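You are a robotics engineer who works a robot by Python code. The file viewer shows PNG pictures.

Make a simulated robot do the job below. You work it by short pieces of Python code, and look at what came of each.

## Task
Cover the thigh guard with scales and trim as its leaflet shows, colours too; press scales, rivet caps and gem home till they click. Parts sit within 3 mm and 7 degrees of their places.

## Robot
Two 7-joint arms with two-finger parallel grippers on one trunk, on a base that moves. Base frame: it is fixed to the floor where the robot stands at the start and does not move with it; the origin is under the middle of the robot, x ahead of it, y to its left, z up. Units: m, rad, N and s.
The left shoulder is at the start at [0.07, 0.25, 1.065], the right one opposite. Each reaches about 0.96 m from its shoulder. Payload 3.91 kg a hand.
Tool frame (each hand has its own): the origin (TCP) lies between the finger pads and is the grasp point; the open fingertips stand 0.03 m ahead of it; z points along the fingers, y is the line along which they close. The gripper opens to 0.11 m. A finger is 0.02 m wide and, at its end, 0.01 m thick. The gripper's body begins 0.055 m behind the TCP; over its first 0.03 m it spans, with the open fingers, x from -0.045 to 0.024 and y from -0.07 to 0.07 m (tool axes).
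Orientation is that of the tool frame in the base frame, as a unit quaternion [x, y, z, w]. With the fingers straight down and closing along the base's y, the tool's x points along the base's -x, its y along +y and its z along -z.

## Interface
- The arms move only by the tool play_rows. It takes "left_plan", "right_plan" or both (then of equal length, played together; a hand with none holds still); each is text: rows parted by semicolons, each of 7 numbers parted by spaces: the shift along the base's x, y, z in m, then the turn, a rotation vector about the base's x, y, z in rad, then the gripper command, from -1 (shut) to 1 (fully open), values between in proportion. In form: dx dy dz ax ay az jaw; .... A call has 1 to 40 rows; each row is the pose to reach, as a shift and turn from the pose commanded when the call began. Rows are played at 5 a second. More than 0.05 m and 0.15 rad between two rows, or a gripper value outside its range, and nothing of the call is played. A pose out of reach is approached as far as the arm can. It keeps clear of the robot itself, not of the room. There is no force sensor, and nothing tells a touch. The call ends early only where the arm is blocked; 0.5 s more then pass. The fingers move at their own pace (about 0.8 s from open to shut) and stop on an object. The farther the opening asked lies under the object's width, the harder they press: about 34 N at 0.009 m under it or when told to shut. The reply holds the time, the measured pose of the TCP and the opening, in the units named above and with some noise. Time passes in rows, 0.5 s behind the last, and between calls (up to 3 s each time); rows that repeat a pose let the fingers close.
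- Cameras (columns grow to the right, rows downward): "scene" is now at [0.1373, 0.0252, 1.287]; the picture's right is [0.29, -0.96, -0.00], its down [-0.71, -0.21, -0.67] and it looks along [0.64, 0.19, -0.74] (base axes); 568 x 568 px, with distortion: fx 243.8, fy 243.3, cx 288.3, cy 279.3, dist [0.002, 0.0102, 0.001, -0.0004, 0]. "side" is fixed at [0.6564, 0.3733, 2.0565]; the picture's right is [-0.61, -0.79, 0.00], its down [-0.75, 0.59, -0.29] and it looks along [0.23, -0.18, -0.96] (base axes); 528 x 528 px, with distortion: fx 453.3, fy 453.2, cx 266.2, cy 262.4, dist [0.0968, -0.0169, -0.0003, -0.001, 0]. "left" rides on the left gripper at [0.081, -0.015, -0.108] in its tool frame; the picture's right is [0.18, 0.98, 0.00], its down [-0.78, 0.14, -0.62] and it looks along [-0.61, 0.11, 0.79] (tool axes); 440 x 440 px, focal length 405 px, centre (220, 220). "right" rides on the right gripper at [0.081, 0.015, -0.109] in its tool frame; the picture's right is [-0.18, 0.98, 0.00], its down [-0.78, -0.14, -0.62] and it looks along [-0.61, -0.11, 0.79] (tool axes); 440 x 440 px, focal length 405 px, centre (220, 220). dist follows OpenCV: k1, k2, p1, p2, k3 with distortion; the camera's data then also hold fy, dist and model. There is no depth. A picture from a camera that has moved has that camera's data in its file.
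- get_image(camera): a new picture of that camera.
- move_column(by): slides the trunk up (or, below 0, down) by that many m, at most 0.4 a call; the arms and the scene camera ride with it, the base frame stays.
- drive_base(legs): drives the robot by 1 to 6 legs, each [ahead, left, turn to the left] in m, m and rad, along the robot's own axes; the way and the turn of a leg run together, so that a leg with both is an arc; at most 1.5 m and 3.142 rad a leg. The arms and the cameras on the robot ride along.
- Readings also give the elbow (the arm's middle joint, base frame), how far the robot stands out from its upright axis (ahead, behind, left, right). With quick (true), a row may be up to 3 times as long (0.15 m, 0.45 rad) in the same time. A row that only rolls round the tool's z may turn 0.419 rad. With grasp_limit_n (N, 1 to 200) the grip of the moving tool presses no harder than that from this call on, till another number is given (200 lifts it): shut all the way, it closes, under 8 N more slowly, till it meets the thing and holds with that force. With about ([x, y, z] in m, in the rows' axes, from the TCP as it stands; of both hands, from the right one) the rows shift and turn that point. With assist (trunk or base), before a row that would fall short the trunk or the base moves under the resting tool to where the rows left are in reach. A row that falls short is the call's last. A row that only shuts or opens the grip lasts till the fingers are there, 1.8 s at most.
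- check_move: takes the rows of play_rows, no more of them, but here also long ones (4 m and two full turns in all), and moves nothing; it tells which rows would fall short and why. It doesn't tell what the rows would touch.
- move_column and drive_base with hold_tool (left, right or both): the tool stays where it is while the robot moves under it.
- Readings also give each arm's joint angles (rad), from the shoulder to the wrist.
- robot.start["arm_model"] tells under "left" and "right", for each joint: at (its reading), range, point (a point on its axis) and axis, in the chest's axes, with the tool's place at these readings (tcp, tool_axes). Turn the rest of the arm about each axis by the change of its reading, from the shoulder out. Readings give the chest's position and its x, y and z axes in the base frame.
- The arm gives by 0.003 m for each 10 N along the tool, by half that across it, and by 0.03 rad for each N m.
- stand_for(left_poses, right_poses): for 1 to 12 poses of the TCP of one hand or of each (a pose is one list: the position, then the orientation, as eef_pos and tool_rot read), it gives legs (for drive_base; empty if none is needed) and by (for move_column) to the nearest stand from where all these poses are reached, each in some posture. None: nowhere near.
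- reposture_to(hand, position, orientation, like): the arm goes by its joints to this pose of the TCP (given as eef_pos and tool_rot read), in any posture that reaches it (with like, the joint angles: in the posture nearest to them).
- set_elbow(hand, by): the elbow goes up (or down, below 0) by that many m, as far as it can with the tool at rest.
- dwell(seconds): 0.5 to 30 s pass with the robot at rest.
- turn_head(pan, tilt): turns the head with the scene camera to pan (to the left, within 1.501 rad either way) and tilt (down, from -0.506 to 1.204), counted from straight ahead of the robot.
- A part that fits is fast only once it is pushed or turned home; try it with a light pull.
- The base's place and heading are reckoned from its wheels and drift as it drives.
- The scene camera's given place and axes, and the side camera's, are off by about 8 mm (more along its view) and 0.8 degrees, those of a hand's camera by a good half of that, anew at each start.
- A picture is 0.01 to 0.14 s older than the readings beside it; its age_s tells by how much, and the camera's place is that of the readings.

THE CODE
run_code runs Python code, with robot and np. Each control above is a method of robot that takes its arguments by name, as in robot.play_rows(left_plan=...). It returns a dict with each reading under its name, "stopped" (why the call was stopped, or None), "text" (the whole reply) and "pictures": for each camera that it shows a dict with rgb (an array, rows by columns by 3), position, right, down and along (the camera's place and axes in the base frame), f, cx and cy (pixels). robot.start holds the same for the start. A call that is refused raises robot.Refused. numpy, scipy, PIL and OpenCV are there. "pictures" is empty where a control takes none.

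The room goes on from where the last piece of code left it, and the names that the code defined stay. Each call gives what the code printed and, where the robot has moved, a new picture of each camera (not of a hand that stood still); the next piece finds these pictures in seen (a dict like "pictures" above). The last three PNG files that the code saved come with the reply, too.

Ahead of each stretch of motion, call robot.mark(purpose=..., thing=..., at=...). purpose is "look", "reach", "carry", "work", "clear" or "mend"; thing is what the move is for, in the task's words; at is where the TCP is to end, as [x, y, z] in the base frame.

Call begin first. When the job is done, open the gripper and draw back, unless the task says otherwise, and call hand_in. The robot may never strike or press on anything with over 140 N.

Request:
begin()

```text
The code runs in /workdir/runs/start0.
time: 0.0
left_eef_pos: [0.4708, 0.248, 1.0948]
left_tool_rot: [0.001, 1.0, -0.001, 0.0]
left_grip_width: 0.1098
left_joint angles: [1.758, 0.895, -1.166, 1.991, 1.929, -2.011, 1.201]
left_elbow: [0.3283, 0.5526, 1.1239]
right_eef_pos: [0.4612, -0.1942, 1.1367]
right_tool_rot: [0.0, 1.0, -0.001, -0.001]
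right_grip_width: 0.1099
right_joint angles: [1.881, 0.757, -1.203, 1.93, -1.121, 2.011, -1.824]
right_elbow: [0.3584, -0.5095, 1.1633]
trunk travel left (down, up): [-0.5, 0.44]
robot x, y, heading: [0.0011, -0.0011, 0.001]
stands out: [0.522, 0.29, 0.631, 0.59]
chest position: [0.0039, -0.0014, 1.0647]
chest axes: [[1.0, 0.0, -0.0036], [0.0, 1.0, -0.0002], [0.0036, 0.0002, 1.0]]
head pan, tilt: [0.293, 0.829]
at 0 s; pictures: scene, right, left, side
```

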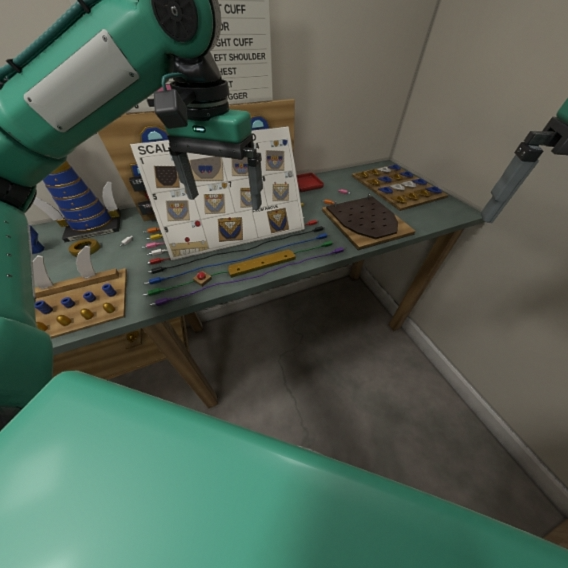

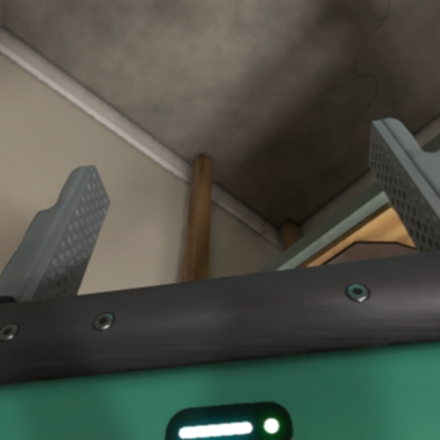

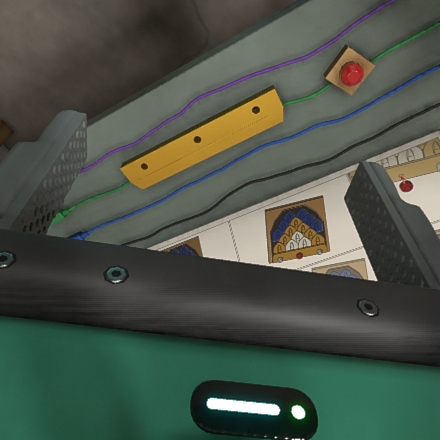

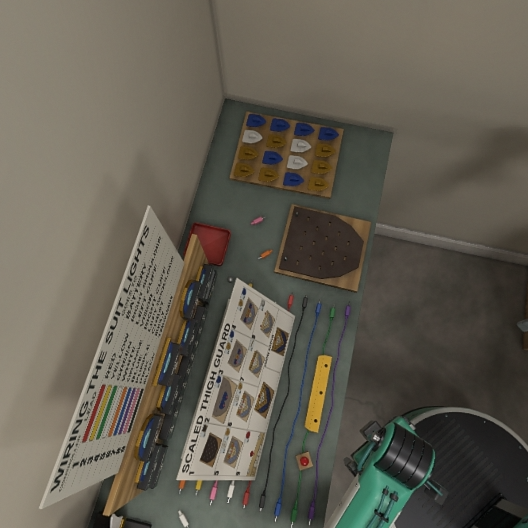

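```python
from PIL import Image
import cv2, os
print(robot.start.keys())
print(robot.start['text'] if 'text' in robot.start else '')
P=robot.start['pictures']
for k,v in P.items():
    print(k,{kk:vv for kk,vv in v.items() if kk!='rgb'}, v['rgb'].shape)
print(robot.start['arm_model'])
def crop(img,box,s,name):
    im=Image.fromarray(img).crop(box)
    im=im.resize((int(im.width*s),int(im.height*s)),Image.LANCZOS)
    im.save(name)
crop(P['scene']['rgb'],(120,110,320,290),5,'a.png')
crop(P['side']['rgb'],(160,270,360,500),5,'b.png')
crop(P['side']['rgb'],(210,90,400,300),5,'c.png')
print(os.listdir('.'))
```

```text
dict_keys(['stopped', 'text', 'time', 'left_eef_pos', 'left_tool_rot', 'left_grip_width', 'left_joint angles', 'left_elbow', 'right_eef_pos', 'right_tool_rot', 'right_grip_width', 'right_joint angles', 'right_elbow', 'trunk travel left (down, up)', 'robot x, y, heading', 'stands out', 'chest position', 'chest axes', 'head pan, tilt', 'pictures', 'arm_model'])
time: 0.0
left_eef_pos: [0.4708, 0.248, 1.0948]
left_tool_rot: [0.001, 1.0, -0.001, 0.0]
left_grip_width: 0.1098
left_joint angles: [1.758, 0.895, -1.166, 1.991, 1.929, -2.011, 1.201]
left_elbow: [0.3283, 0.5526, 1.1239]
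right_eef_pos: [0.4612, -0.1942, 1.1367]
right_tool_rot: [0.0, 1.0, -0.001, -0.001]
right_grip_width: 0.1099
right_joint angles: [1.881, 0.757, -1.203, 1.93, -1.121, 2.011, -1.824]
right_elbow: [0.3584, -0.5095, 1.1633]
trunk travel left (down, up): [-0.5, 0.44]
robot x, y, heading: [0.0011, -0.0011, 0.001]
stands out: [0.522, 0.29, 0.631, 0.59]
chest position: [0.0039, -0.0014, 1.0647]
chest axes: [[1.0, 0.0, -0.0036], [0.0, 1.0, -0.0002], [0.0036, 0.0002, 1.0]]
head pan, tilt: [0.293, 0.829]
scene {'position': array([0.1373, 0.0252, 1.287 ]), 'right': array([ 2.885e-01, -9.575e-01, -8.000e-04]), 'down': array([-0.7081, -0.2128, -0.6733]), 'along': array([ 0.6445,  0.1948, -0.7394]), 'f': 243.8, 'cx': 288.3, 'cy': 279.3, 'fy': 243.3, 'dist': array([ 0.002 ,  0.0102,  0.001 , -0.0004,  0.    ]), 'model': 'radial', 'age_s': 0.034} (568, 568, 3)
right {'position': array([ 0.3802, -0.1804,  1.2467]), 'right': array([1.787e-01, 9.839e-01, 7.000e-04]), 'down': array([ 0.7756, -0.1413,  0.6152]), 'along': array([ 0.6054, -0.1094, -0.7883]), 'f': 405.3, 'cx': 220.0, 'cy': 220.0, 'age_s': 0.033} (440, 440, 3)
left {'position': array([0.3897, 0.2343, 1.2046]), 'right': array([-0.1773,  0.9842, -0.0022]), 'down': array([0.7756, 0.141 , 0.6152]), 'along': array([ 0.6058,  0.1074, -0.7883]), 'f': 405.3, 'cx': 220.0, 'cy': 220.0, 'age_s': 0.054} (440, 440, 3)
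side {'position': array([0.6564, 0.3733, 2.0565]), 'right': array([-0.6142, -0.7892,  0.    ]), 'down': array([-0.7549,  0.5875, -0.2914]), 'along': array([ 0.23  , -0.179 , -0.9566]), 'f': 453.3, 'cx': 266.2, 'cy': 262.4, 'fy': 453.2, 'dist': array([ 0.0968, -0.0169, -0.0003, -0.001 ,  0.    ]), 'model': 'radial', 'age_s': 0.123} (528, 528, 3)
{'left': {'at': [1.75807, 0.89483, -1.16658, 1.99107, 1.92841, -2.01044, 1.20166], 'range': [[-1.15192, 2.96706], [-0.40143, 2.56563], [-2.56563, 2.56563], [0.03491, 2.51327], [-2.86234, 2.86234], [-2.00713, 2.00713], [-3.00197, 3.00197]], 'point': [[0.0662, 0.1742, 0.0006], [0.0662, 0.2498, 0.0006], [0.1399, 0.3434, 0.0149], [0.3245, 0.5503, 0.0586], [0.3792, 0.46, 0.1157], [0.4607, 0.2477, 0.2235], [0.4611, 0.2477, 0.1685]], 'axis': [[0.0, -1.0, -0.0002], [-0.1898, -0.0002, 0.9818], [-0.6143, -0.78, -0.1189], [0.4757, -0.2459, -0.8446], [-0.3241, 0.8436, -0.4281], [-0.9325, -0.361, -0.0056], [-0.0062, 0.0006, 1.0]], 'slides': [False, False, False, False, False, False, False], 'tcp': [0.4619, 0.2476, 0.0335], 'tool_axes': [[-1.0, -0.0002, -0.0062], [-0.0002, 1.0, -0.0006], [0.0062, -0.0006, -1.0]]}, 'right': {'at': [1.88094, 0.7573, -1.20306, 1.92999, -1.11963, 2.00992, -1.82369], 'range': [[-1.15192, 2.96706], [-0.40143, 2.56563], [-2.56563, 2.56563], [0.03491, 2.51327], [-2.86234, 2.86234], [-2.00713, 2.00713], [-3.00197, 3.00197]], 'point': [[0.0662, -0.1746, 0.0005], [0.0662, -0.2502, 0.0005], [0.1491, -0.3327, 0.0274], [0.3526, -0.5115, 0.101], [0.3956, -0.4158, 0.1595], [0.4519, -0.1954, 0.2668], [0.4523, -0.1954, 0.2118]], 'axis': [[0.0, -1.0, -0.0002], [0.3086, 0.0002, -0.9512], [0.6912, -0.687, 0.2241], [-0.5229, -0.2615, 0.8113], [0.2239, 0.8762, 0.4267], [-0.9682, 0.2503, -0.0059], [0.0062, 0.0002, -1.0]], 'slides': [False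, False, False, False, False, False, False], 'tcp': [0.4531, -0.1953, 0.0768], 'tool_axes': [[-1.0, 0.0001, -0.0062], [0.0001, 1.0, 0.0002], [0.0062, 0.0002, -1.0]]}}
['now.json', '.link', '.new', 'a.png', '.mark', 'c.png', '.shown', 'printed.txt', 'pics', 'b.png']
at 0 s; pictures: a.png, b.png, c.png
```

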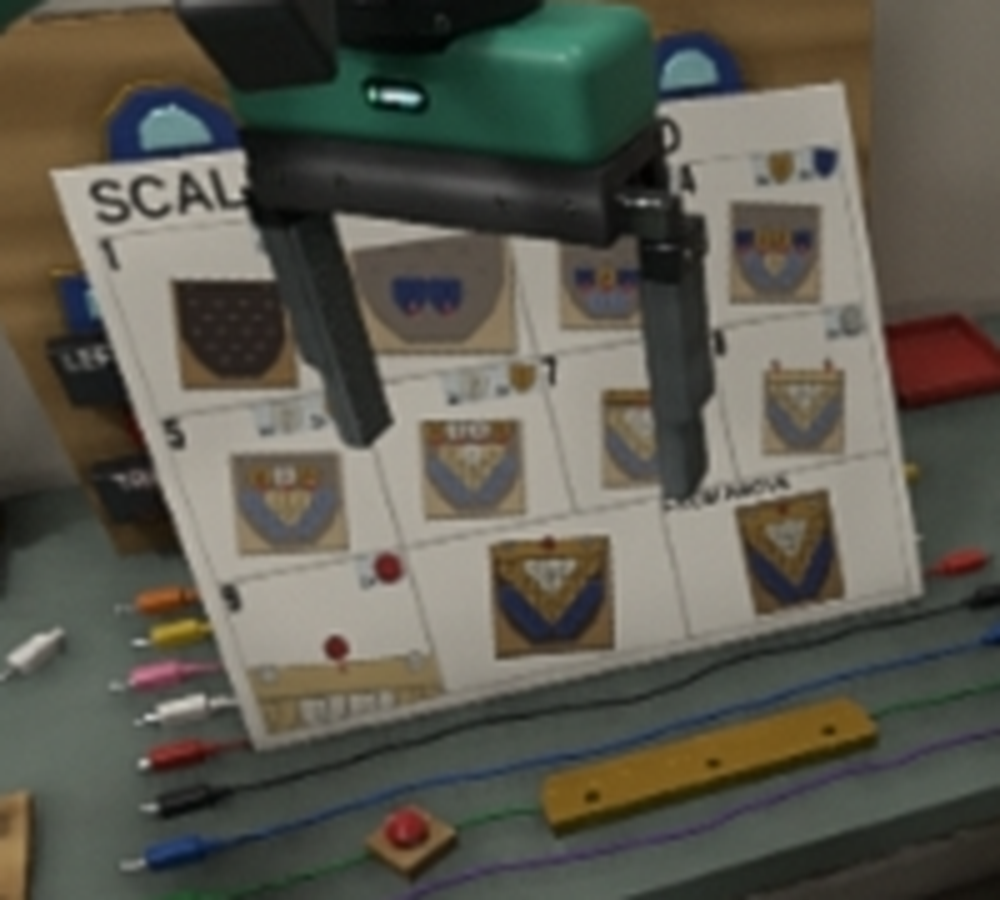

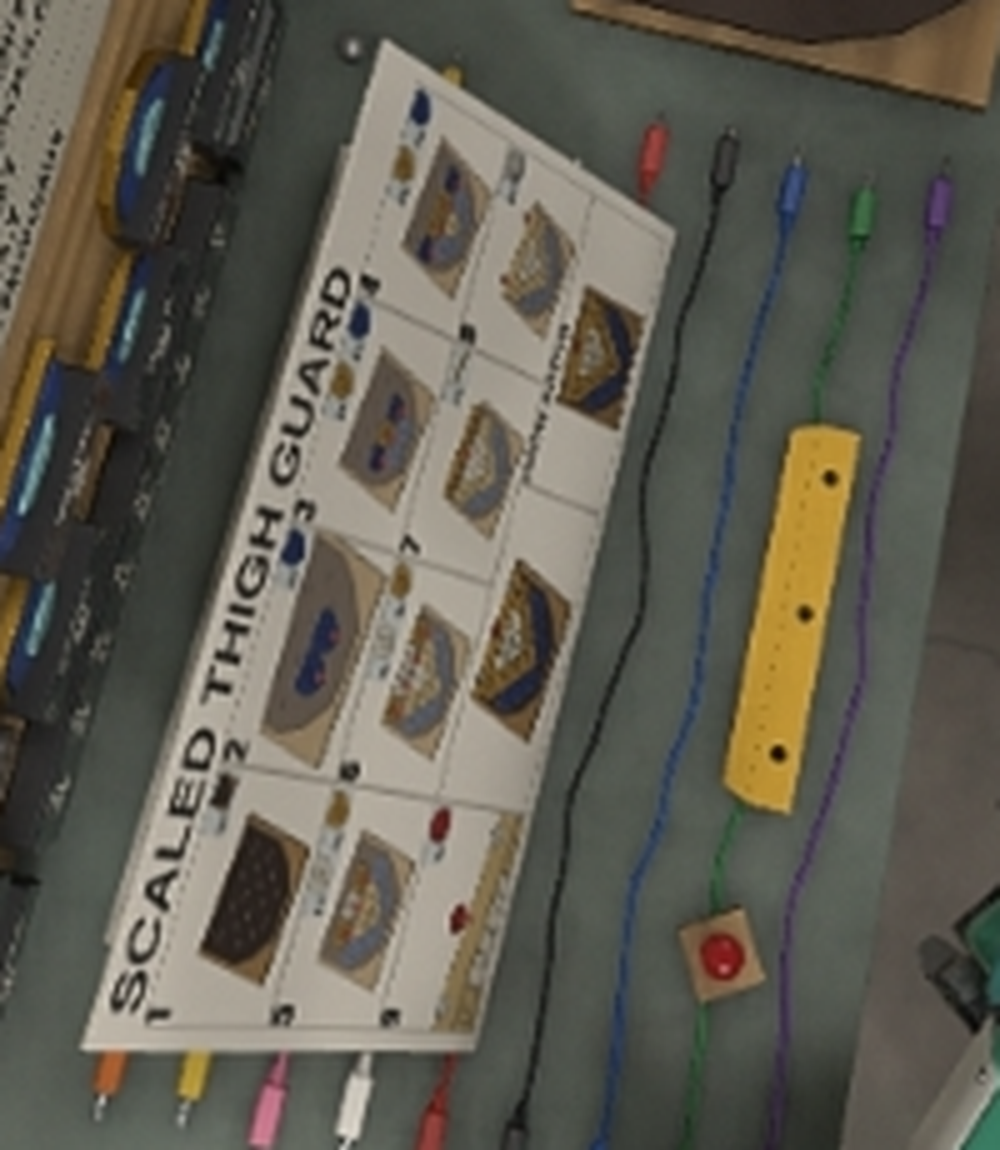

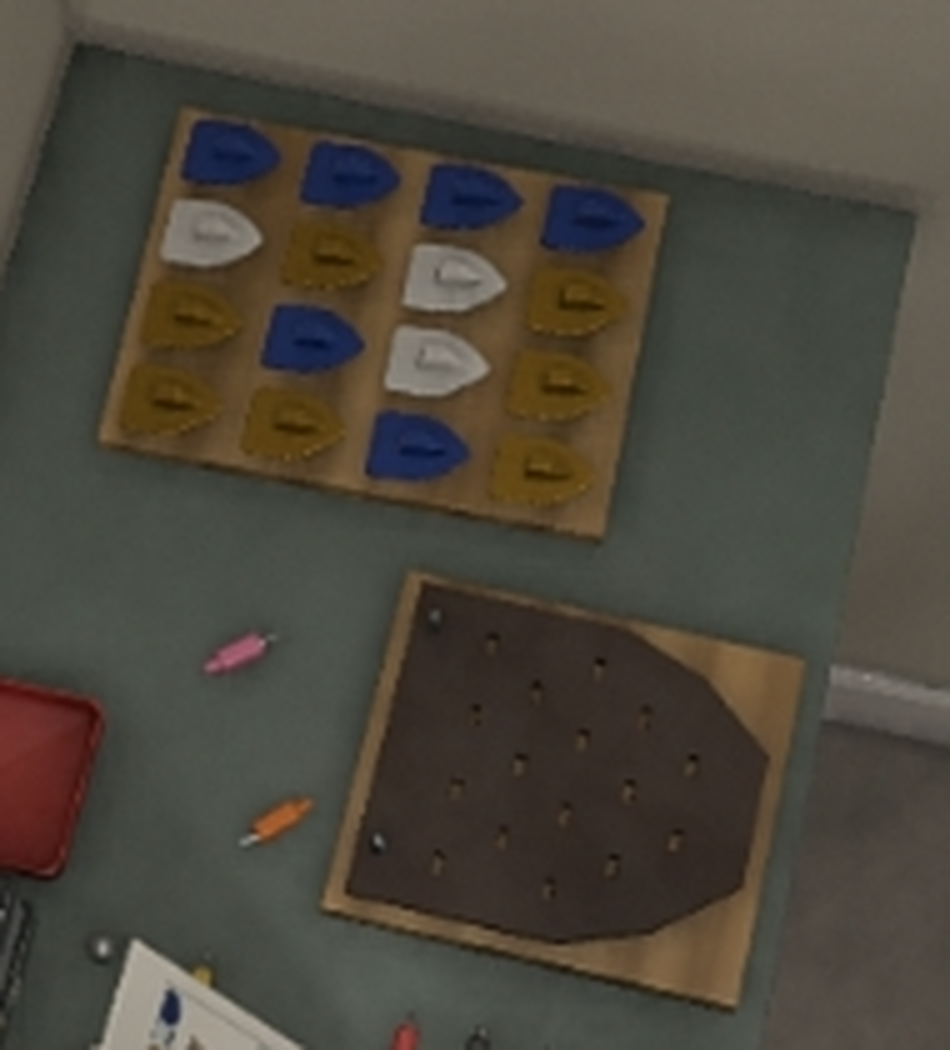

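```python
from scipy.spatial.transform import Rotation as Rot
def Kof(c):
    return np.array([[c['f'],0,c['cx']],[0,c.get('fy',c['f']),c['cy']],[0,0,1.]])
def Rof(c):
    R=np.array([c['right'],c['down'],c['along']],float)
    u,s,vt=np.linalg.svd(R); return u@vt
def ray(c,uv):
    d=np.array(c.get('dist',np.zeros(5)),float)
    p=cv2.undistortPoints(np.array(uv,float).reshape(1,1,2),Kof(c),d).ravel()
    r=Rof(c).T@np.array([p[0],p[1],1.]); return np.array(c['position'],float), r/np.linalg.norm(r)
def proj(c,X):
    X=np.atleast_2d(np.array(X,float))
    Xc=(X-np.array(c['position']))@Rof(c).T
    d=np.array(c.get('dist',np.zeros(5)),float)
    uv,_=cv2.projectPoints(Xc,np.zeros(3),np.zeros(3),Kof(c),d)
    return uv.reshape(-1,2)
def onz(c,uv,z):
    o,r=ray(c,uv); return o+r*(z-o[2])/r[2]
def tri(obs):
    A=np.zeros((3,3));b=np.zeros(3)
    rs=[ray(c,uv) for c,uv in obs]
    for o,r in rs:
        M=np.eye(3)-np.outer(r,r);A+=M;b+=M@o
    X=np.linalg.solve(A,b)
    return X,[float(np.linalg.norm(np.cross(X-o,r))) for o,r in rs]
np.set_printoptions(precision=4,suppress=True,linewidth=160)
sc,sd,lf=P['scene'],P['side'],P['left']
print('gem',tri([(sc,(201,275.3)),(sd,(304.3,461.3)),(lf,(351,73))]))
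print('trim hole L',tri([(sc,(238.3,269)),(sd,(315.5,420.5)),(lf,(256,110))]))
print('trim hole M',tri([(sc,(262.5,262.5)),(sd,(321,392.5)),(lf,(197,140))]))
print('trim hole R',tri([(sc,(285.6,256)),(sd,(326,365.5)),(lf,(144,166))]))
crop(sc['rgb'],(290,140,490,270),5,'a.png')
crop(sc['rgb'],(20,140,220,360),5,'b.png')
crop(sd['rgb'],(0,0,528,528),2,'c.png')
```

```text
gem (array([0.4921, 0.3791, 0.8159]), [0.004917429797727092, 0.005845876770344441, 0.001028615208196995])
trim hole L (array([0.5457, 0.2974, 0.8121]), [0.005600494886889576, 0.0045798374723198775, 0.0011465940312613242])
trim hole M (array([0.5888, 0.2428, 0.8127]), [0.005339886891758557, 0.004007354178966599, 0.0017075739064830089])
trim hole R (array([0.6323, 0.1886, 0.8124]), [0.005662588635832733, 0.0031882060352427352, 0.0025735169629735426])
at 0 s; pictures: a.png, b.png, c.png
```

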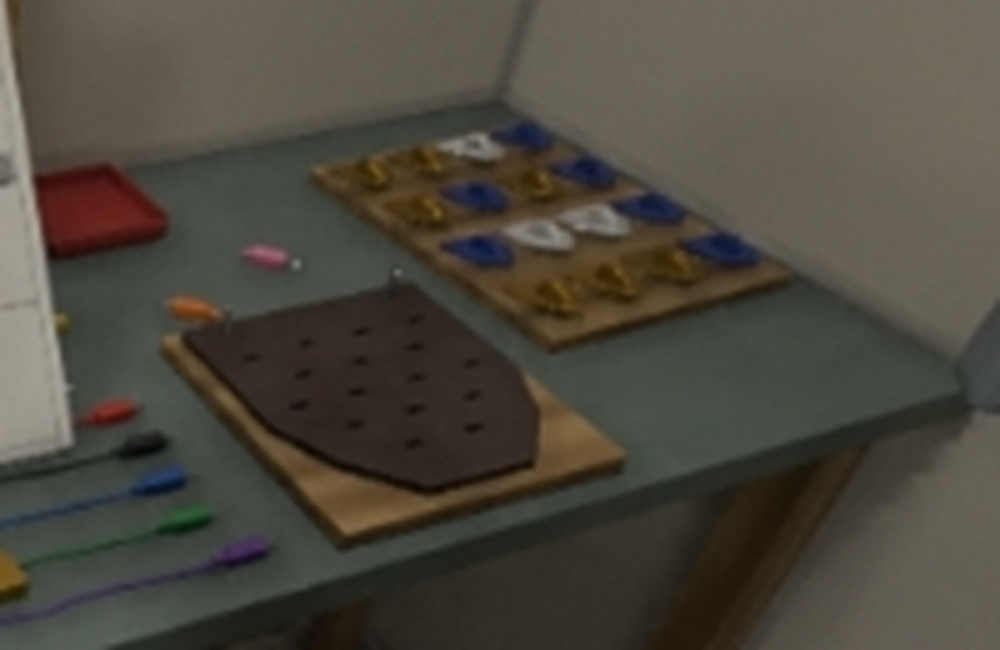

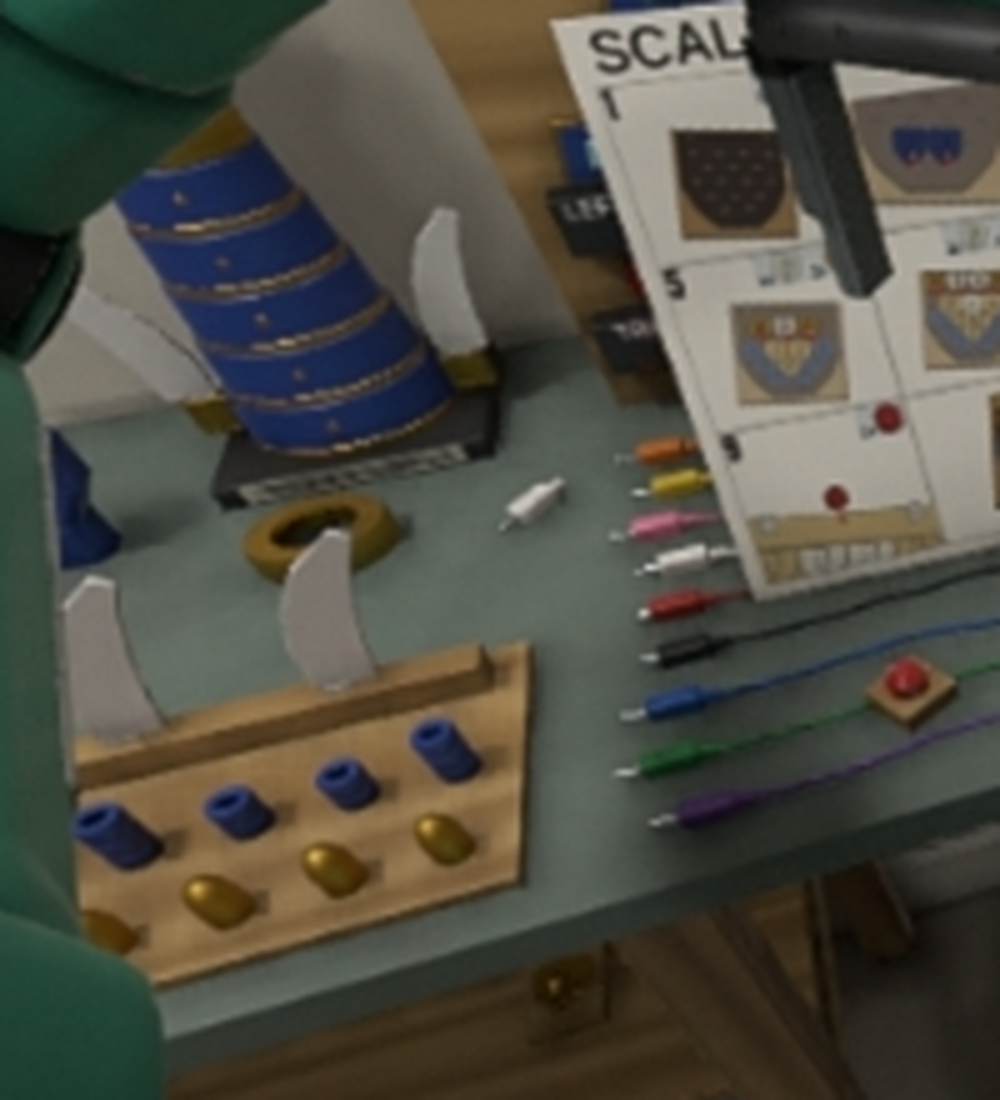

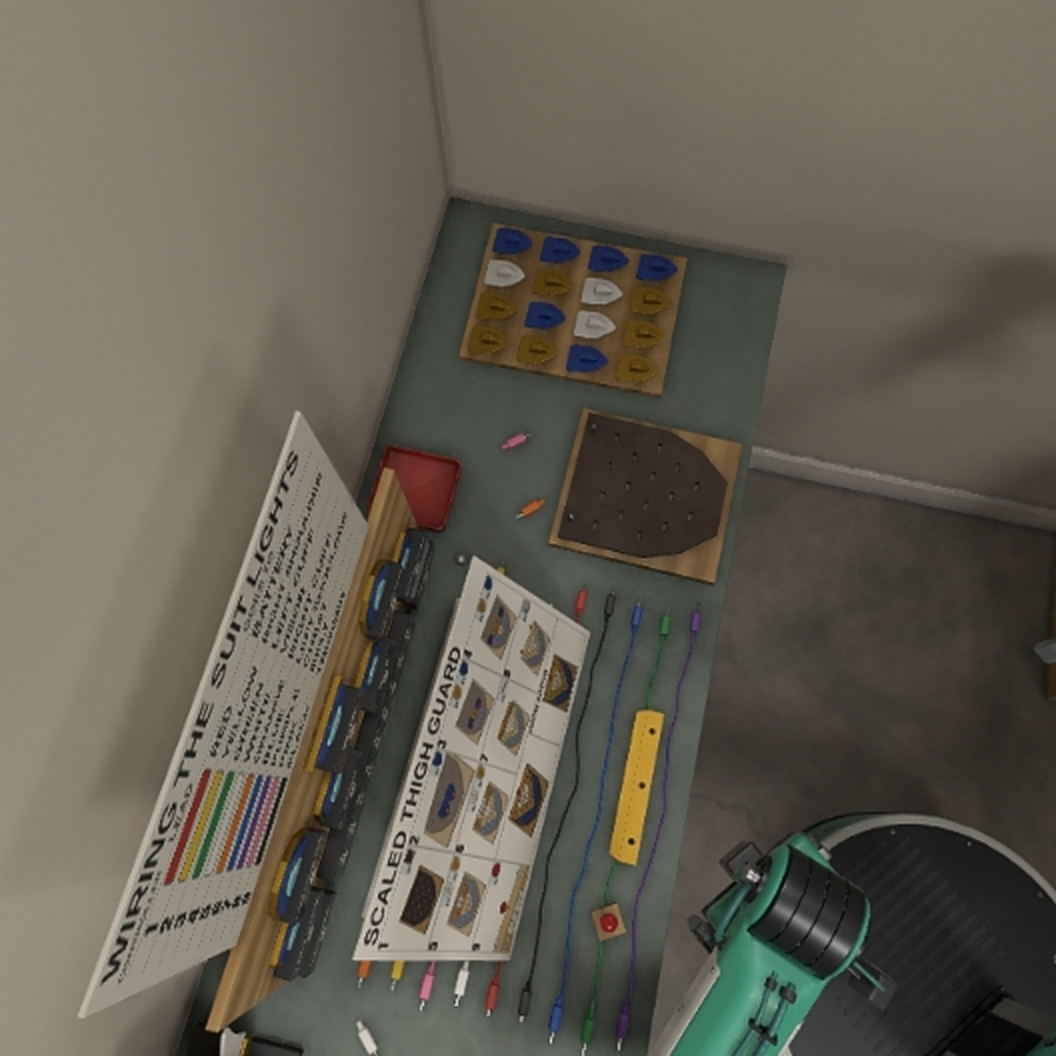

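```python
def S(u,v): return (210+u/5-.4,90+v/5-.4)
def C(u,v): return (290+u/5-.4,140+v/5-.4)
for n,a,b in [('table front right',S(914,213),C(975,392)),('table back right',S(78,45),C(502,100)),
  ('guard board FR',S(804,660),C(625,455)),('guard board FL',S(736,1003),C(342,535)),('guard board BL',S(325,903),C(163,343)),
  ('tray FR',S(668,197),C(792,275)),('tray FL',S(603,538),C(550,343)),('tray BL',S(101,438),C(311,172)),
  ('post R',S(435,617),C(397,272)),('post L',S(378,842),C(226,316)),
  ('leaf TL',(178,479),(130.3,144)),('leaf TR',(236.5,278),(288,126.5)),('leaf BL',(254.5,480),(171,260)),('leaf BR',(295,316),(304.5,229))]:
    X,e=tri([(sd,a),(sc,b)]);print(n,X,np.round(e,4))
for n,uv in [('cap?',(230,279.5)),('edge',(330,500)),('edge',(352,360)),('edge2',(392,132))]:
    print(n,onz(sd,uv,0.8))
print('wall base',onz(sd,(380,238),0),onz(sd,(527,267),0))
print('wall base scene',onz(sc,(400,333),0),onz(sc,(545,510),0))
crop(sd['rgb'],(200,250,280,330),10,'a.png')
crop(lf['rgb'],(150,120,440,320),4,'b.png')
crop(sd['rgb'],(100,400,340,528),5,'c.png')
```

```text
table front right [ 1.054 -0.432  0.793] [0.0062 0.0062]
table back right [ 1.4747 -0.0956  0.7965] [0.0012 0.0012]
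guard board FR [ 0.8658 -0.176   0.816 ] [0.0001 0.0001]
guard board FL [ 0.735  -0.0104  0.8147] [0.0011 0.0011]
guard board BL [0.9234 0.1347 0.8085] [0.0004 0.0004]
tray FR [ 1.1503 -0.3122  0.8133] [0.0027 0.0027]
tray FL [ 0.9986 -0.134   0.8121] [0.0017 0.0017]
tray BL [1.2376 0.0631 0.8076] [0.0025 0.0025]
post R [ 1.0128 -0.0163  0.8408] [0.0007 0.0007]
post L [0.9277 0.0936 0.8346] [0.0007 0.0007]
leaf TL [0.6533 0.5935 1.0644] [0.0033 0.0033]
leaf TR [0.9086 0.2609 1.062 ] [0.0023 0.0023]
leaf BL [0.5332 0.5048 0.8013] [0.0042 0.0042]
leaf BR [0.7862 0.1686 0.805 ] [0.0032 0.0032]
cap? [0.9817 0.2514 0.8   ]
edge [0.383 0.388 0.8  ]
edge [0.5986 0.1245 0.8   ]
edge2 [ 1.0532 -0.4343  0.8   ]
wall base [ 0.9122 -0.5172  0.    ] [ 0.3958 -0.9453  0.    ]
wall base scene [ 1.0368 -0.3955  0.    ] [ 0.4154 -0.8966  0.    ]
at 0 s; pictures: a.png, b.png, c.png
```

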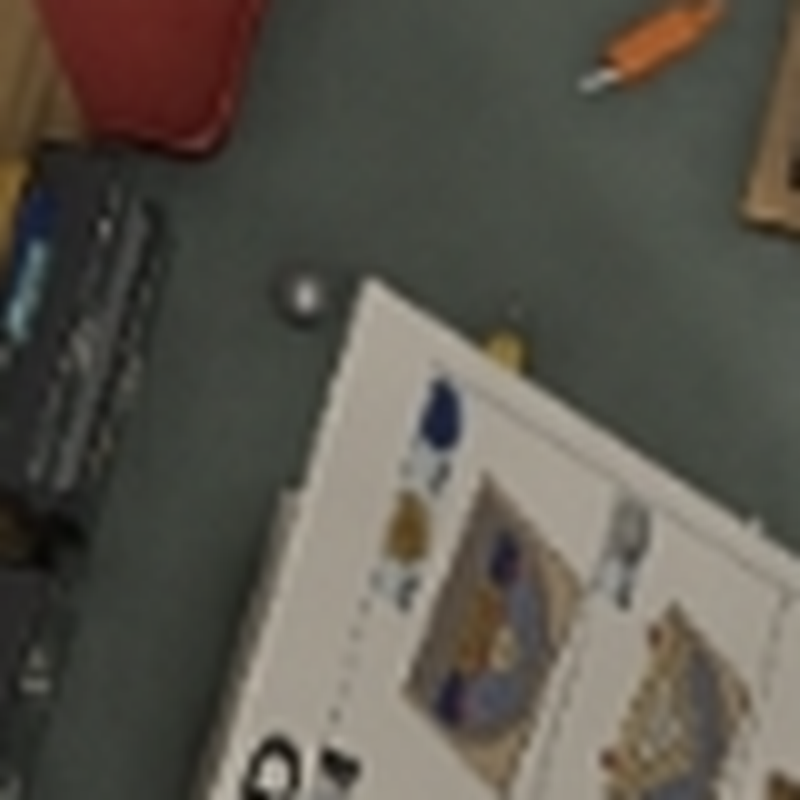

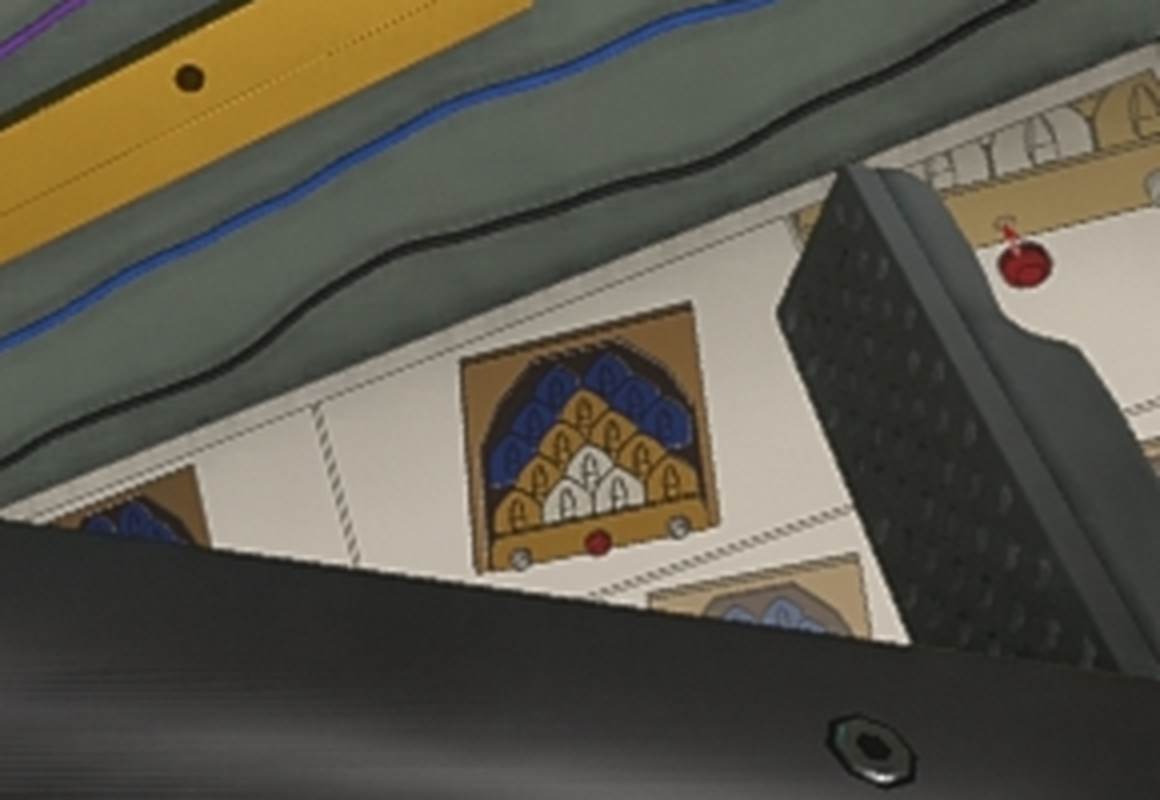

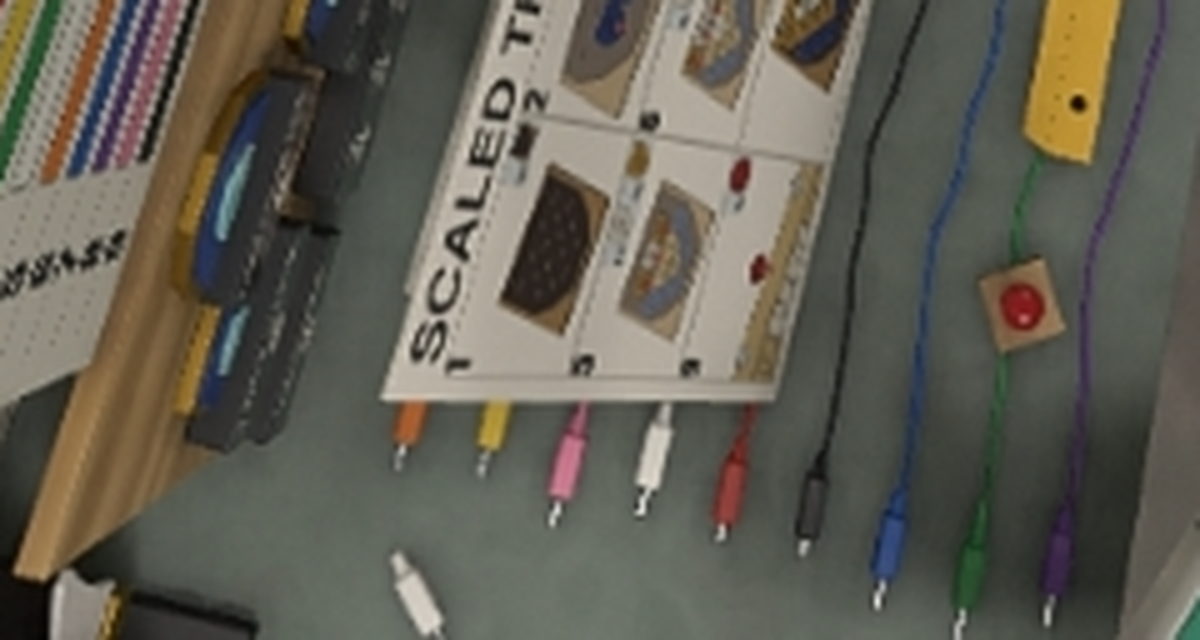

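```python
H0=np.arctan2(0.632,0.775)
U=np.array([np.cos(H0),np.sin(H0),0]);V=np.array([-np.sin(H0),np.cos(H0),0]);Z=np.array([0,0,1.])
RT=np.array([U,V,Z]).T
def T2B(p): return RT@np.array(p,float)
def B2T(p): return RT.T@np.array(p,float)
Rdown=Rot.from_quat([0,1,0,0])
def tq(yaw=0): return (Rot.from_euler('z',H0+yaw)*Rdown).as_quat()
r=robot.check_move(right_plan="0.1 0 -0.1 0 0 0 1; 0.2 0 -0.2 0 0 0 1")
print(r['text']); print({k:v for k,v in r.items() if k not in('text','pictures')})
tr={}
cols={}
pix=[[(232,153),(350,176),(470,198),(592,219)],[(211,233),(330,256),(452,278),(574,300)],[(191,316),(311,339),(435,362),(559,384)],[(170,401),(292,424),(415,447),(541,470)]]
for i,row in enumerate(pix):
    print([B2T(onz(sd,S(*p),0.825)) for p in row])
slots0=[[(692,765),(676,840)],[(646,717),(629,790),(612,865)],[(599,667),(582,739),(565,814),(548,887)],[(537,691),(520,764),(502,838)],[(492,642),(476,713),(457,787),(438,861)]]
for row in slots0: print([B2T(onz(sd,S(*p),0.825)) for p in row])
print(B2T(onz(sd,S(914,213),0.8)),B2T(onz(sd,S(78,45),0.8)),B2T(onz(sd,S(920,190),0.8)),B2T(onz(sd,S(75,30),0.8)))
poses=[list(T2B(p))+list(tq()) for p in [(0.97,-0.94,0.84),(0.72,-0.94,0.84),(0.6,-0.57,0.84),(0.92,-0.425,0.82)]]
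lp=[list(T2B(p))+list(tq()) for p in [(0.62,-0.017,0.83),(0.61,-0.184,0.83),(0.78,-0.57,0.86)]]
print(robot.stand_for(left_poses=lp,right_poses=poses))
```

```text
every row is in reach
{'stopped': None, 'every row is in reach': ''}
[array([ 0.9624, -0.9345,  0.825 ]), array([ 0.8875, -0.9351,  0.825 ]), array([ 0.8118, -0.9365,  0.825 ]), array([ 0.7356, -0.9385,  0.825 ])]
[array([ 0.9623, -0.8772,  0.825 ]), array([ 0.8874, -0.8781,  0.825 ]), array([ 0.8113, -0.8799,  0.825 ]), array([ 0.7357, -0.8814,  0.825 ])]
[array([ 0.961, -0.819,  0.825]), array([ 0.8863, -0.8202,  0.825 ]), array([ 0.8097, -0.8217,  0.825 ]), array([ 0.7337, -0.8237,  0.825 ])]
[array([ 0.96  , -0.7605,  0.825 ]), array([ 0.8849, -0.7621,  0.825 ]), array([ 0.8097, -0.7637,  0.825 ]), array([ 0.7332, -0.7655,  0.825 ])]
[array([ 0.6129, -0.6016,  0.825 ]), array([ 0.6139, -0.555 ,  0.825 ])]
[array([ 0.6438, -0.6247,  0.825 ]), array([ 0.6452, -0.5787,  0.825 ]), array([ 0.6465, -0.5323,  0.825 ])]
[array([ 0.6759, -0.6492,  0.825 ]), array([ 0.6772, -0.6032,  0.825 ]), array([ 0.6781, -0.5563,  0.825 ]), array([ 0.6793, -0.5115,  0.825 ])]
[array([ 0.7081, -0.6265,  0.825 ]), array([ 0.709 , -0.5803,  0.825 ]), array([ 0.7103, -0.5342,  0.825 ])]
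[array([ 0.7397, -0.6508,  0.825 ]), array([ 0.7399, -0.6053,  0.825 ]), array([ 0.7415, -0.5585,  0.825 ]), array([ 0.743 , -0.5126,  0.825 ])]
[ 0.5404 -1.0017  0.8   ] [ 1.081  -1.0049  0.8   ] [ 0.5393 -1.0186  0.8   ] [ 1.0855 -1.0152  0.8   ]
{'stopped': None, 'text': 'legs: [[0.675, 0.0, 0.0], [0.0, 0.0, 0.524]]\nby: 0.3', 'legs': [[0.675, 0.0, 0.0], [0.0, 0.0, 0.524]], 'by': 0.3, 'pictures': {}}
at 0 s; pictures: scene, side
```

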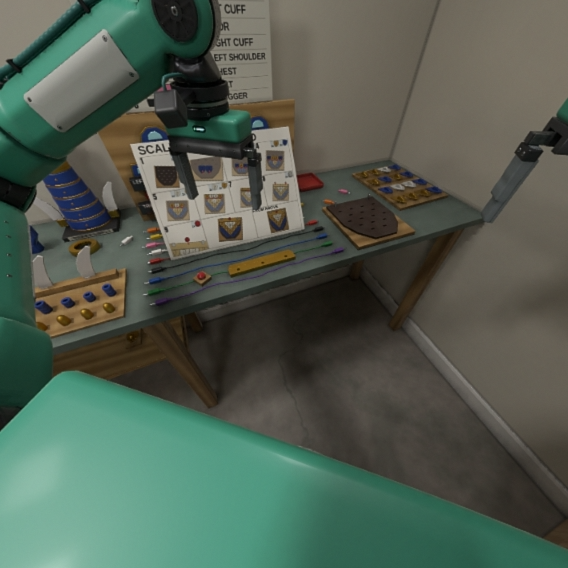

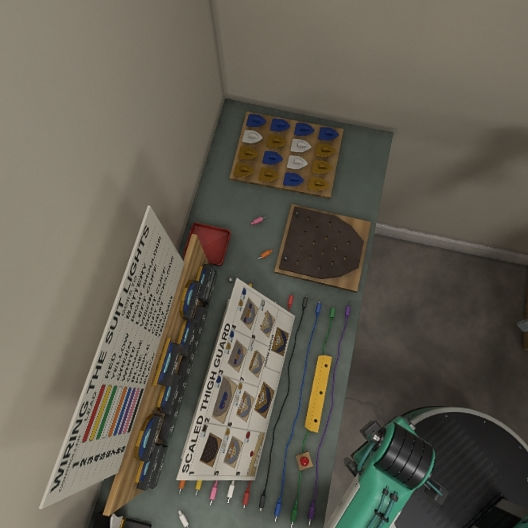

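```python
AM=robot.start['arm_model']
def fk(hand,q):
    m=AM[hand];R=np.eye(3);t=np.zeros(3);pts=[];axs=[]
    for i in range(7):
        p=np.array(m['point'][i]);a=np.array(m['axis'][i]);a=a/np.linalg.norm(a)
        pw=R@p+t;aw=R@a;pts.append(pw);axs.append(aw)
        Ri=Rot.from_rotvec(aw*(q[i]-m['at'][i])).as_matrix()
        R=Ri@R;t=Ri@(t-pw)+pw
    tcp=R@np.array(m['tcp'])+t
    Rt=R@np.array(m['tool_axes']).T
    return tcp,Rt,np.array(pts),np.array(axs)
def ik(hand,q,p,Rt,n=60,ez=None):
    q=np.array(q,float);rg=np.array(AM[hand]['range'])
    for it in range(n):
        t,R,pts,axs=fk(hand,q)
        e=np.r_[p-t,0.3*Rot.from_matrix(Rt@R.T).as_rotvec()]
        J=np.vstack([np.cross(axs,t-pts).T,0.3*axs.T])
        if ez is not None:
            Je=np.cross(axs,pts[3]-pts)[:,2].copy();Je[3:]=0
            J=np.vstack([J,0.2*Je]);e=np.r_[e,0.2*(ez-pts[3][2])]
        if np.linalg.norm(e)<1e-5:break
        e=e*min(1,0.03/np.linalg.norm(e))
        free=np.ones(7,bool)
        for k in range(3):
            Jf=J*free
            dq=Jf.T@np.linalg.solve(Jf@Jf.T+1e-5*np.eye(len(e)),e)
            hit=((q+dq<rg[:,0])&(dq<0))|((q+dq>rg[:,1])&(dq>0))
            if not (hit&free).any():break
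            free&=~hit
        q=np.clip(q+dq,rg[:,0],rg[:,1])
    t,R,pts,axs=fk(hand,q)
    return q,np.linalg.norm(p-t),pts
def sim(hand,stand,col,targets,q0=None):
    u0,v0,h=stand;Rb=Rot.from_euler('z',h).as_matrix();c=np.array([u0,v0,1.065+col])
    q=np.array(AM[hand]['at']) if q0 is None else q0
    for tg in targets:
        p=Rb.T@(np.array(tg[:3])-c);Rt=Rb.T@Rdown.as_matrix()
        q,e,pts=ik(hand,q,p,Rt,n=200,ez=(tg[3]-c[2]) if len(tg)>3 else None)
        print(tg,'err %.3f'%e,'elbow',Rb@pts[3]+c,'q',np.round(q,2))
    return q
tg=[(0.6,-0.6,0.95),(0.735,-0.938,0.84),(0.61,-0.6,0.84),(0.96,-0.935,0.84),(0.96,-0.935,0.92),(0.61,-0.555,0.84),(0.735,-0.938,0.84),(0.92,-0.425,0.82)]
for stand,col in [((0.28,-0.35,0),0.0),((0.28,-0.35,0),0.15),((0.28,-0.35,0.2),0.15),((0.28,-0.35,0),0.22)]:
    print(stand,col);sim('right',stand,col,tg)
```

```text
(0.28, -0.35, 0) 0.0
(0.6, -0.6, 0.95) err 0.015 elbow [ 0.4974 -0.9447  1.2029] q [ 2.36  1.08 -2.14  2.49 -1.21  1.4  -1.87]
(0.735, -0.938, 0.84) err 0.000 elbow [ 0.3717 -0.9999  1.0681] q [ 2.27  1.55 -2.37  1.78 -1.58  1.47 -2.92]
(0.61, -0.6, 0.84) err 0.016 elbow [ 0.54   -0.9455  1.1255] q [ 1.92  1.08 -2.1   2.48 -1.61  1.31 -1.78]
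(0.96, -0.935, 0.84) err 0.115 elbow [ 0.5193 -0.9579  1.0153] q [ 1.24  1.15 -1.13  1.08 -1.78  1.62 -2.98]
(0.96, -0.935, 0.92) err 0.020 elbow [ 0.576  -0.9282  1.0627] q [ 1.54  1.01 -1.4   1.11 -1.68  1.68 -2.98]
(0.61, -0.555, 0.84) err 0.016 elbow [ 0.5989 -0.8981  1.154 ] q [ 1.94  0.88 -2.13  2.47 -1.59  1.23 -1.62]
(0.735, -0.938, 0.84) err 0.000 elbow [ 0.3716 -0.9999  1.0669] q [ 2.12  1.55 -2.23  1.78 -1.58  1.47 -2.92]
(0.92, -0.425, 0.82) err 0.000 elbow [ 0.7239 -0.7122  1.1379] q [ 1.78  0.33 -2.04  1.45 -1.31  1.2  -2.11]
(0.28, -0.35, 0) 0.15
(0.6, -0.6, 0.95) err 0.015 elbow [ 0.5452 -0.9467  1.2429] q [ 1.75  1.09 -2.09  2.49 -1.77  1.29 -1.74]
(0.735, -0.938, 0.84) err 0.000 elbow [ 0.4177 -0.9943  1.2128] q [ 1.7   1.43 -2.22  1.67 -1.61  1.06 -2.9 ]
(0.61, -0.6, 0.84) err 0.000 elbow [ 0.5715 -0.9306  1.193 ] q [ 1.52  1.01 -2.21  2.39 -2.12  1.14 -1.64]
(0.96, -0.935, 0.84) err 0.132 elbow [ 0.5324 -0.9472  1.1425] q [ 1.17  1.1  -1.35  0.97 -1.77  1.34 -2.99]
(0.96, -0.935, 0.92) err 0.019 elbow [ 0.5776 -0.9232  1.165 ] q [ 1.34  0.99 -1.48  1.07 -1.68  1.41 -2.99]
(0.61, -0.555, 0.84) err 0.000 elbow [ 0.5582 -0.9167  1.0918] q [ 1.05  0.96 -1.67  2.38 -2.16  1.43 -1.67]
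(0.735, -0.938, 0.84) err 0.000 elbow [ 0.4053 -0.9954  1.189 ] q [ 1.16  1.46 -1.61  1.67 -1.67  1.13 -2.91]
(0.92, -0.425, 0.82) err 0.000 elbow [ 0.7077 -0.7181  1.0896] q [ 1.23  0.35 -1.59  1.31 -1.85  1.37 -2.14]
(0.28, -0.35, 0.2) 0.15
(0.6, -0.6, 0.95) err 0.044 elbow [ 0.5551 -0.949   1.217 ] q [ 1.7   1.4  -2.07  2.51 -1.77  1.35 -1.83]
(0.735, -0.938, 0.84) err 0.000 elbow [ 0.407  -0.9819  1.1966] q [ 1.68  1.79 -2.16  1.74 -1.69  1.11 -2.95]
(0.61, -0.6, 0.84) err 0.000 elbow [ 0.5925 -0.9298  1.198 ] q [ 1.54  1.29 -2.33  2.49 -2.25  1.13 -1.58]
(0.96, -0.935, 0.84) err 0.114 elbow [ 0.5565 -0.9472  1.1857] q [ 1.23  1.39 -1.54  1.11 -1.63  1.25 -3.  ]
(0.96, -0.935, 0.92) err 0.025 elbow [ 0.6057 -0.9144  1.2888] q [-0.98  1.96  0.4   1.3  -1.23  1.03 -2.97]
(0.61, -0.555, 0.84) err 0.030 elbow [ 0.6845 -0.8425  1.3078] q [-1.12  2.23  0.28  2.51 -2.25  0.79 -1.26]
(0.735, -0.938, 0.84) err 0.000 elbow [ 0.5011 -0.9546  1.3168] q [-0.15  1.87 -0.74  1.74 -1.31  0.67 -2.99]
(0.92, -0.425, 0.82) err 0.000 elbow [ 0.6627 -0.6809  0.9349] q [ 0.67  0.42 -0.69  1.52 -2.42  1.82 -2.32]
(0.28, -0.35, 0) 0.22
(0.6, -0.6, 0.95) err 0.000 elbow [ 0.514  -0.9547  1.2043] q [ 1.13  1.14 -1.66  2.47 -2.07  1.42 -1.76]
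(0.735, -0.938, 0.84) err 0.000 elbow [ 0.4323 -0.9884  1.2376] q [ 1.08  1.37 -1.69  1.56 -1.68  0.98 -2.91]
(0.61, -0.6, 0.84) err 0.000 elbow [ 0.5231 -0.9364  1.1588] q [ 0.96  1.05 -1.76  2.26 -2.29  1.25 -1.78]
(0.96, -0.935, 0.84) err 0.033 elbow [ 0.591  -0.9014  1.1866] q [ 1.19  0.9  -1.62  0.98 -1.69  1.11 -2.91]
(0.96, -0.935, 0.92) err 0.030 elbow [ 0.5804 -0.9179  1.2174] q [ 1.29  0.97 -1.62  1.07 -1.66  1.21 -2.91]
(0.61, -0.555, 0.84) err 0.000 elbow [ 0.564  -0.9048  1.1434] q [ 1.01  0.91 -1.81  2.25 -2.29  1.3  -1.66]
(0.735, -0.938, 0.84) err 0.000 elbow [ 0.4355 -0.9882  1.2423] q [ 1.16  1.37 -1.78  1.56 -1.66  0.96 -2.91]
(0.92, -0.425, 0.82) err 0.000 elbow [ 0.7073 -0.698   1.1426] q [ 1.2   0.3  -1.71  1.19 -1.82  1.22 -2.18]
at 0 s; pictures: none, as the robot has not moved
```

```python
from scipy.optimize import least_squares
def ik2(hand,q0,p,Rt,ez):
    rg=np.array(AM[hand]['range'])
    def f(q):
        t,R,pts,axs=fk(hand,q)
        return np.r_[p-t,0.3*Rot.from_matrix(Rt@R.T).as_rotvec(),0.05*(ez-pts[3][2]),0.0002*(q-q0)]
    s=least_squares(f,np.clip(q0,rg[:,0]+1e-3,rg[:,1]-1e-3),bounds=(rg[:,0],rg[:,1]))
    t,R,pts,axs=fk(hand,s.x)
    return s.x,np.linalg.norm(p-t),pts
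def sim2(hand,stand,col,targets,ez,yaw=0):
    u0,v0,h=stand;Rb=Rot.from_euler('z',h).as_matrix();c=np.array([u0,v0,1.065+col])
    q=np.array(AM[hand]['at'])
    for tg in targets:
        p=Rb.T@(np.array(tg[:3])-c);Rt=Rb.T@Rot.from_euler('z',yaw).as_matrix()@Rdown.as_matrix()
        q,e,pts=ik2(hand,q,p,Rt,ez-c[2])
        print(tg,'err %.3f'%e,'elbow',Rb@pts[3]+c,'q',np.round(q,2))
for stand,col,ez in [((0.28,-0.35,0),0.15,1.0),((0.28,-0.35,0),0.25,1.05),((0.28,-0.42,0),0.25,1.02),((0.25,-0.42,-0.3),0.2,1.02)]:
    print(stand,col);sim2('right',stand,col,tg,ez)
```

```text
(0.28, -0.35, 0) 0.15
(0.6, -0.6, 0.95) err 0.009 elbow [ 0.4715 -0.9145  1.0011] q [ 0.46  0.93 -0.64  2.51 -1.97  1.98 -1.93]
(0.735, -0.938, 0.84) err 0.000 elbow [ 0.3674 -0.97    1.0631] q [ 0.    1.19 -0.12  1.67 -1.97  1.5  -3.  ]
(0.61, -0.6, 0.84) err 0.000 elbow [ 0.4357 -0.9256  0.9999] q [ 0.33  0.99 -0.86  2.39 -2.26  1.69 -2.02]
(0.96, -0.935, 0.84) err 0.020 elbow [ 0.5914 -0.9103  1.1514] q [ 1.32  0.94 -1.67  0.99 -1.59  1.22 -3.  ]
(0.96, -0.935, 0.92) err 0.017 elbow [ 0.5819 -0.922   1.1797] q [ 1.42  0.98 -1.62  1.06 -1.6   1.36 -3.  ]
(0.61, -0.555, 0.84) err 0.000 elbow [ 0.4917 -0.9049  1.0001] q [ 0.56  0.91 -1.13  2.38 -2.26  1.69 -1.86]
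(0.735, -0.938, 0.84) err 0.000 elbow [ 0.3674 -0.97    1.0631] q [ 0.    1.19 -0.12  1.67 -1.97  1.5  -3.  ]
(0.92, -0.425, 0.82) err 0.000 elbow [ 0.6693 -0.6977  0.9999] q [ 0.96  0.29 -1.13  1.31 -2.19  1.63 -2.27]
(0.28, -0.35, 0) 0.25
(0.6, -0.6, 0.95) err 0.000 elbow [ 0.3961 -0.8961  1.0502] q [ 0.12  0.86 -0.6   2.43 -2.34  1.85 -2.13]
(0.735, -0.938, 0.84) err 0.001 elbow [ 0.3885 -0.9661  1.1581] q [ 0.15  1.18 -0.5   1.51 -1.96  1.24 -3.  ]
(0.61, -0.6, 0.84) err 0.000 elbow [ 0.3893 -0.8969  1.05  ] q [ 0.11  0.87 -0.8   2.19 -2.49  1.56 -2.18]
(0.96, -0.935, 0.84) err 0.029 elbow [ 0.6051 -0.8864  1.2083] q [ 1.18  0.85 -1.71  0.87 -1.59  1.04 -3.  ]
(0.96, -0.935, 0.92) err 0.021 elbow [ 0.5938 -0.9064  1.2424] q [ 1.29  0.92 -1.67  0.97 -1.6   1.18 -3.  ]
(0.61, -0.555, 0.84) err 0.000 elbow [ 0.4418 -0.8846  1.0501] q [ 0.31  0.83 -1.06  2.18 -2.48  1.56 -2.01]
(0.735, -0.938, 0.84) err 0.001 elbow [ 0.3885 -0.9661  1.1581] q [ 0.15  1.18 -0.5   1.51 -1.96  1.24 -3.  ]
(0.92, -0.425, 0.82) err 0.000 elbow [ 0.6393 -0.6635  1.05  ] q [ 0.81  0.2  -1.04  1.12 -2.37  1.5  -2.4 ]
(0.28, -0.42, 0) 0.25
(0.6, -0.6, 0.95) err 0.000 elbow [ 0.4535 -0.9186  1.0202] q [ 0.3   0.71 -0.84  2.4  -2.39  1.94 -1.96]
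(0.735, -0.938, 0.84) err 0.000 elbow [ 0.3672 -0.9741  1.0555] q [ 0.    0.87 -0.12  1.65 -2.28  1.54 -3.  ]
(0.61, -0.6, 0.84) err 0.000 elbow [ 0.4338 -0.9258  1.0198] q [ 0.25  0.73 -0.99  2.17 -2.54  1.64 -2.04]
(0.96, -0.935, 0.84) err 0.009 elbow [ 0.617  -0.9384  1.1923] q [ 1.14  0.78 -1.6   0.88 -1.62  1.11 -3.  ]
(0.96, -0.935, 0.92) err 0.003 elbow [ 0.5996 -0.9588  1.2019] q [ 1.13  0.85 -1.34  0.99 -1.76  1.33 -3.  ]
(0.61, -0.555, 0.84) err 0.000 elbow [ 0.4835 -0.9032  1.0201] q [ 0.41  0.67 -1.19  2.14 -2.52  1.64 -1.89]
(0.735, -0.938, 0.84) err 0.000 elbow [ 0.3672 -0.9741  1.0555] q [ 0.    0.87 -0.12  1.65 -2.28  1.54 -3.  ]
(0.92, -0.425, 0.82) err 0.000 elbow [ 0.614  -0.6337  1.02  ] q [ 0.69 -0.06 -0.71  1.   -2.75  1.59 -2.52]
(0.25, -0.42, -0.3) 0.2
(0.6, -0.6, 0.95) err 0.000 elbow [ 0.4485 -0.9162  1.0201] q [ 0.81  0.47 -1.17  2.19 -2.14  1.93 -1.97]
(0.735, -0.938, 0.84) err 0.000 elbow [ 0.3663 -0.9739  1.0266] q [ 0.67  0.69 -0.74  1.43 -2.23  1.61 -3.  ]
(0.61, -0.6, 0.84) err 0.000 elbow [ 0.4355 -0.9268  1.0199] q [ 0.8   0.51 -1.41  2.01 -2.26  1.63 -2.02]
(0.96, -0.935, 0.84) err 0.041 elbow [ 0.5647 -0.8895  1.1651] q [ 1.31  0.32 -1.76  0.63 -1.58  1.15 -3.  ]
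(0.96, -0.935, 0.92) err 0.032 elbow [ 0.5631 -0.9051  1.2004] q [ 1.4   0.36 -1.7   0.7  -1.59  1.28 -3.  ]
(0.61, -0.555, 0.84) err 0.000 elbow [ 0.4682 -0.8972  1.02  ] q [ 0.85  0.41 -1.48  1.98 -2.26  1.63 -1.92]
(0.735, -0.938, 0.84) err 0.000 elbow [ 0.3663 -0.9739  1.0266] q [ 0.67  0.69 -0.74  1.43 -2.23  1.61 -3.  ]
(0.92, -0.425, 0.82) err 0.007 elbow [ 0.6035 -0.6084  1.1142] q [ 1.13 -0.4  -1.5   0.44 -1.97  1.3  -2.56]
at 0 s; pictures: none, as the robot has not moved
```

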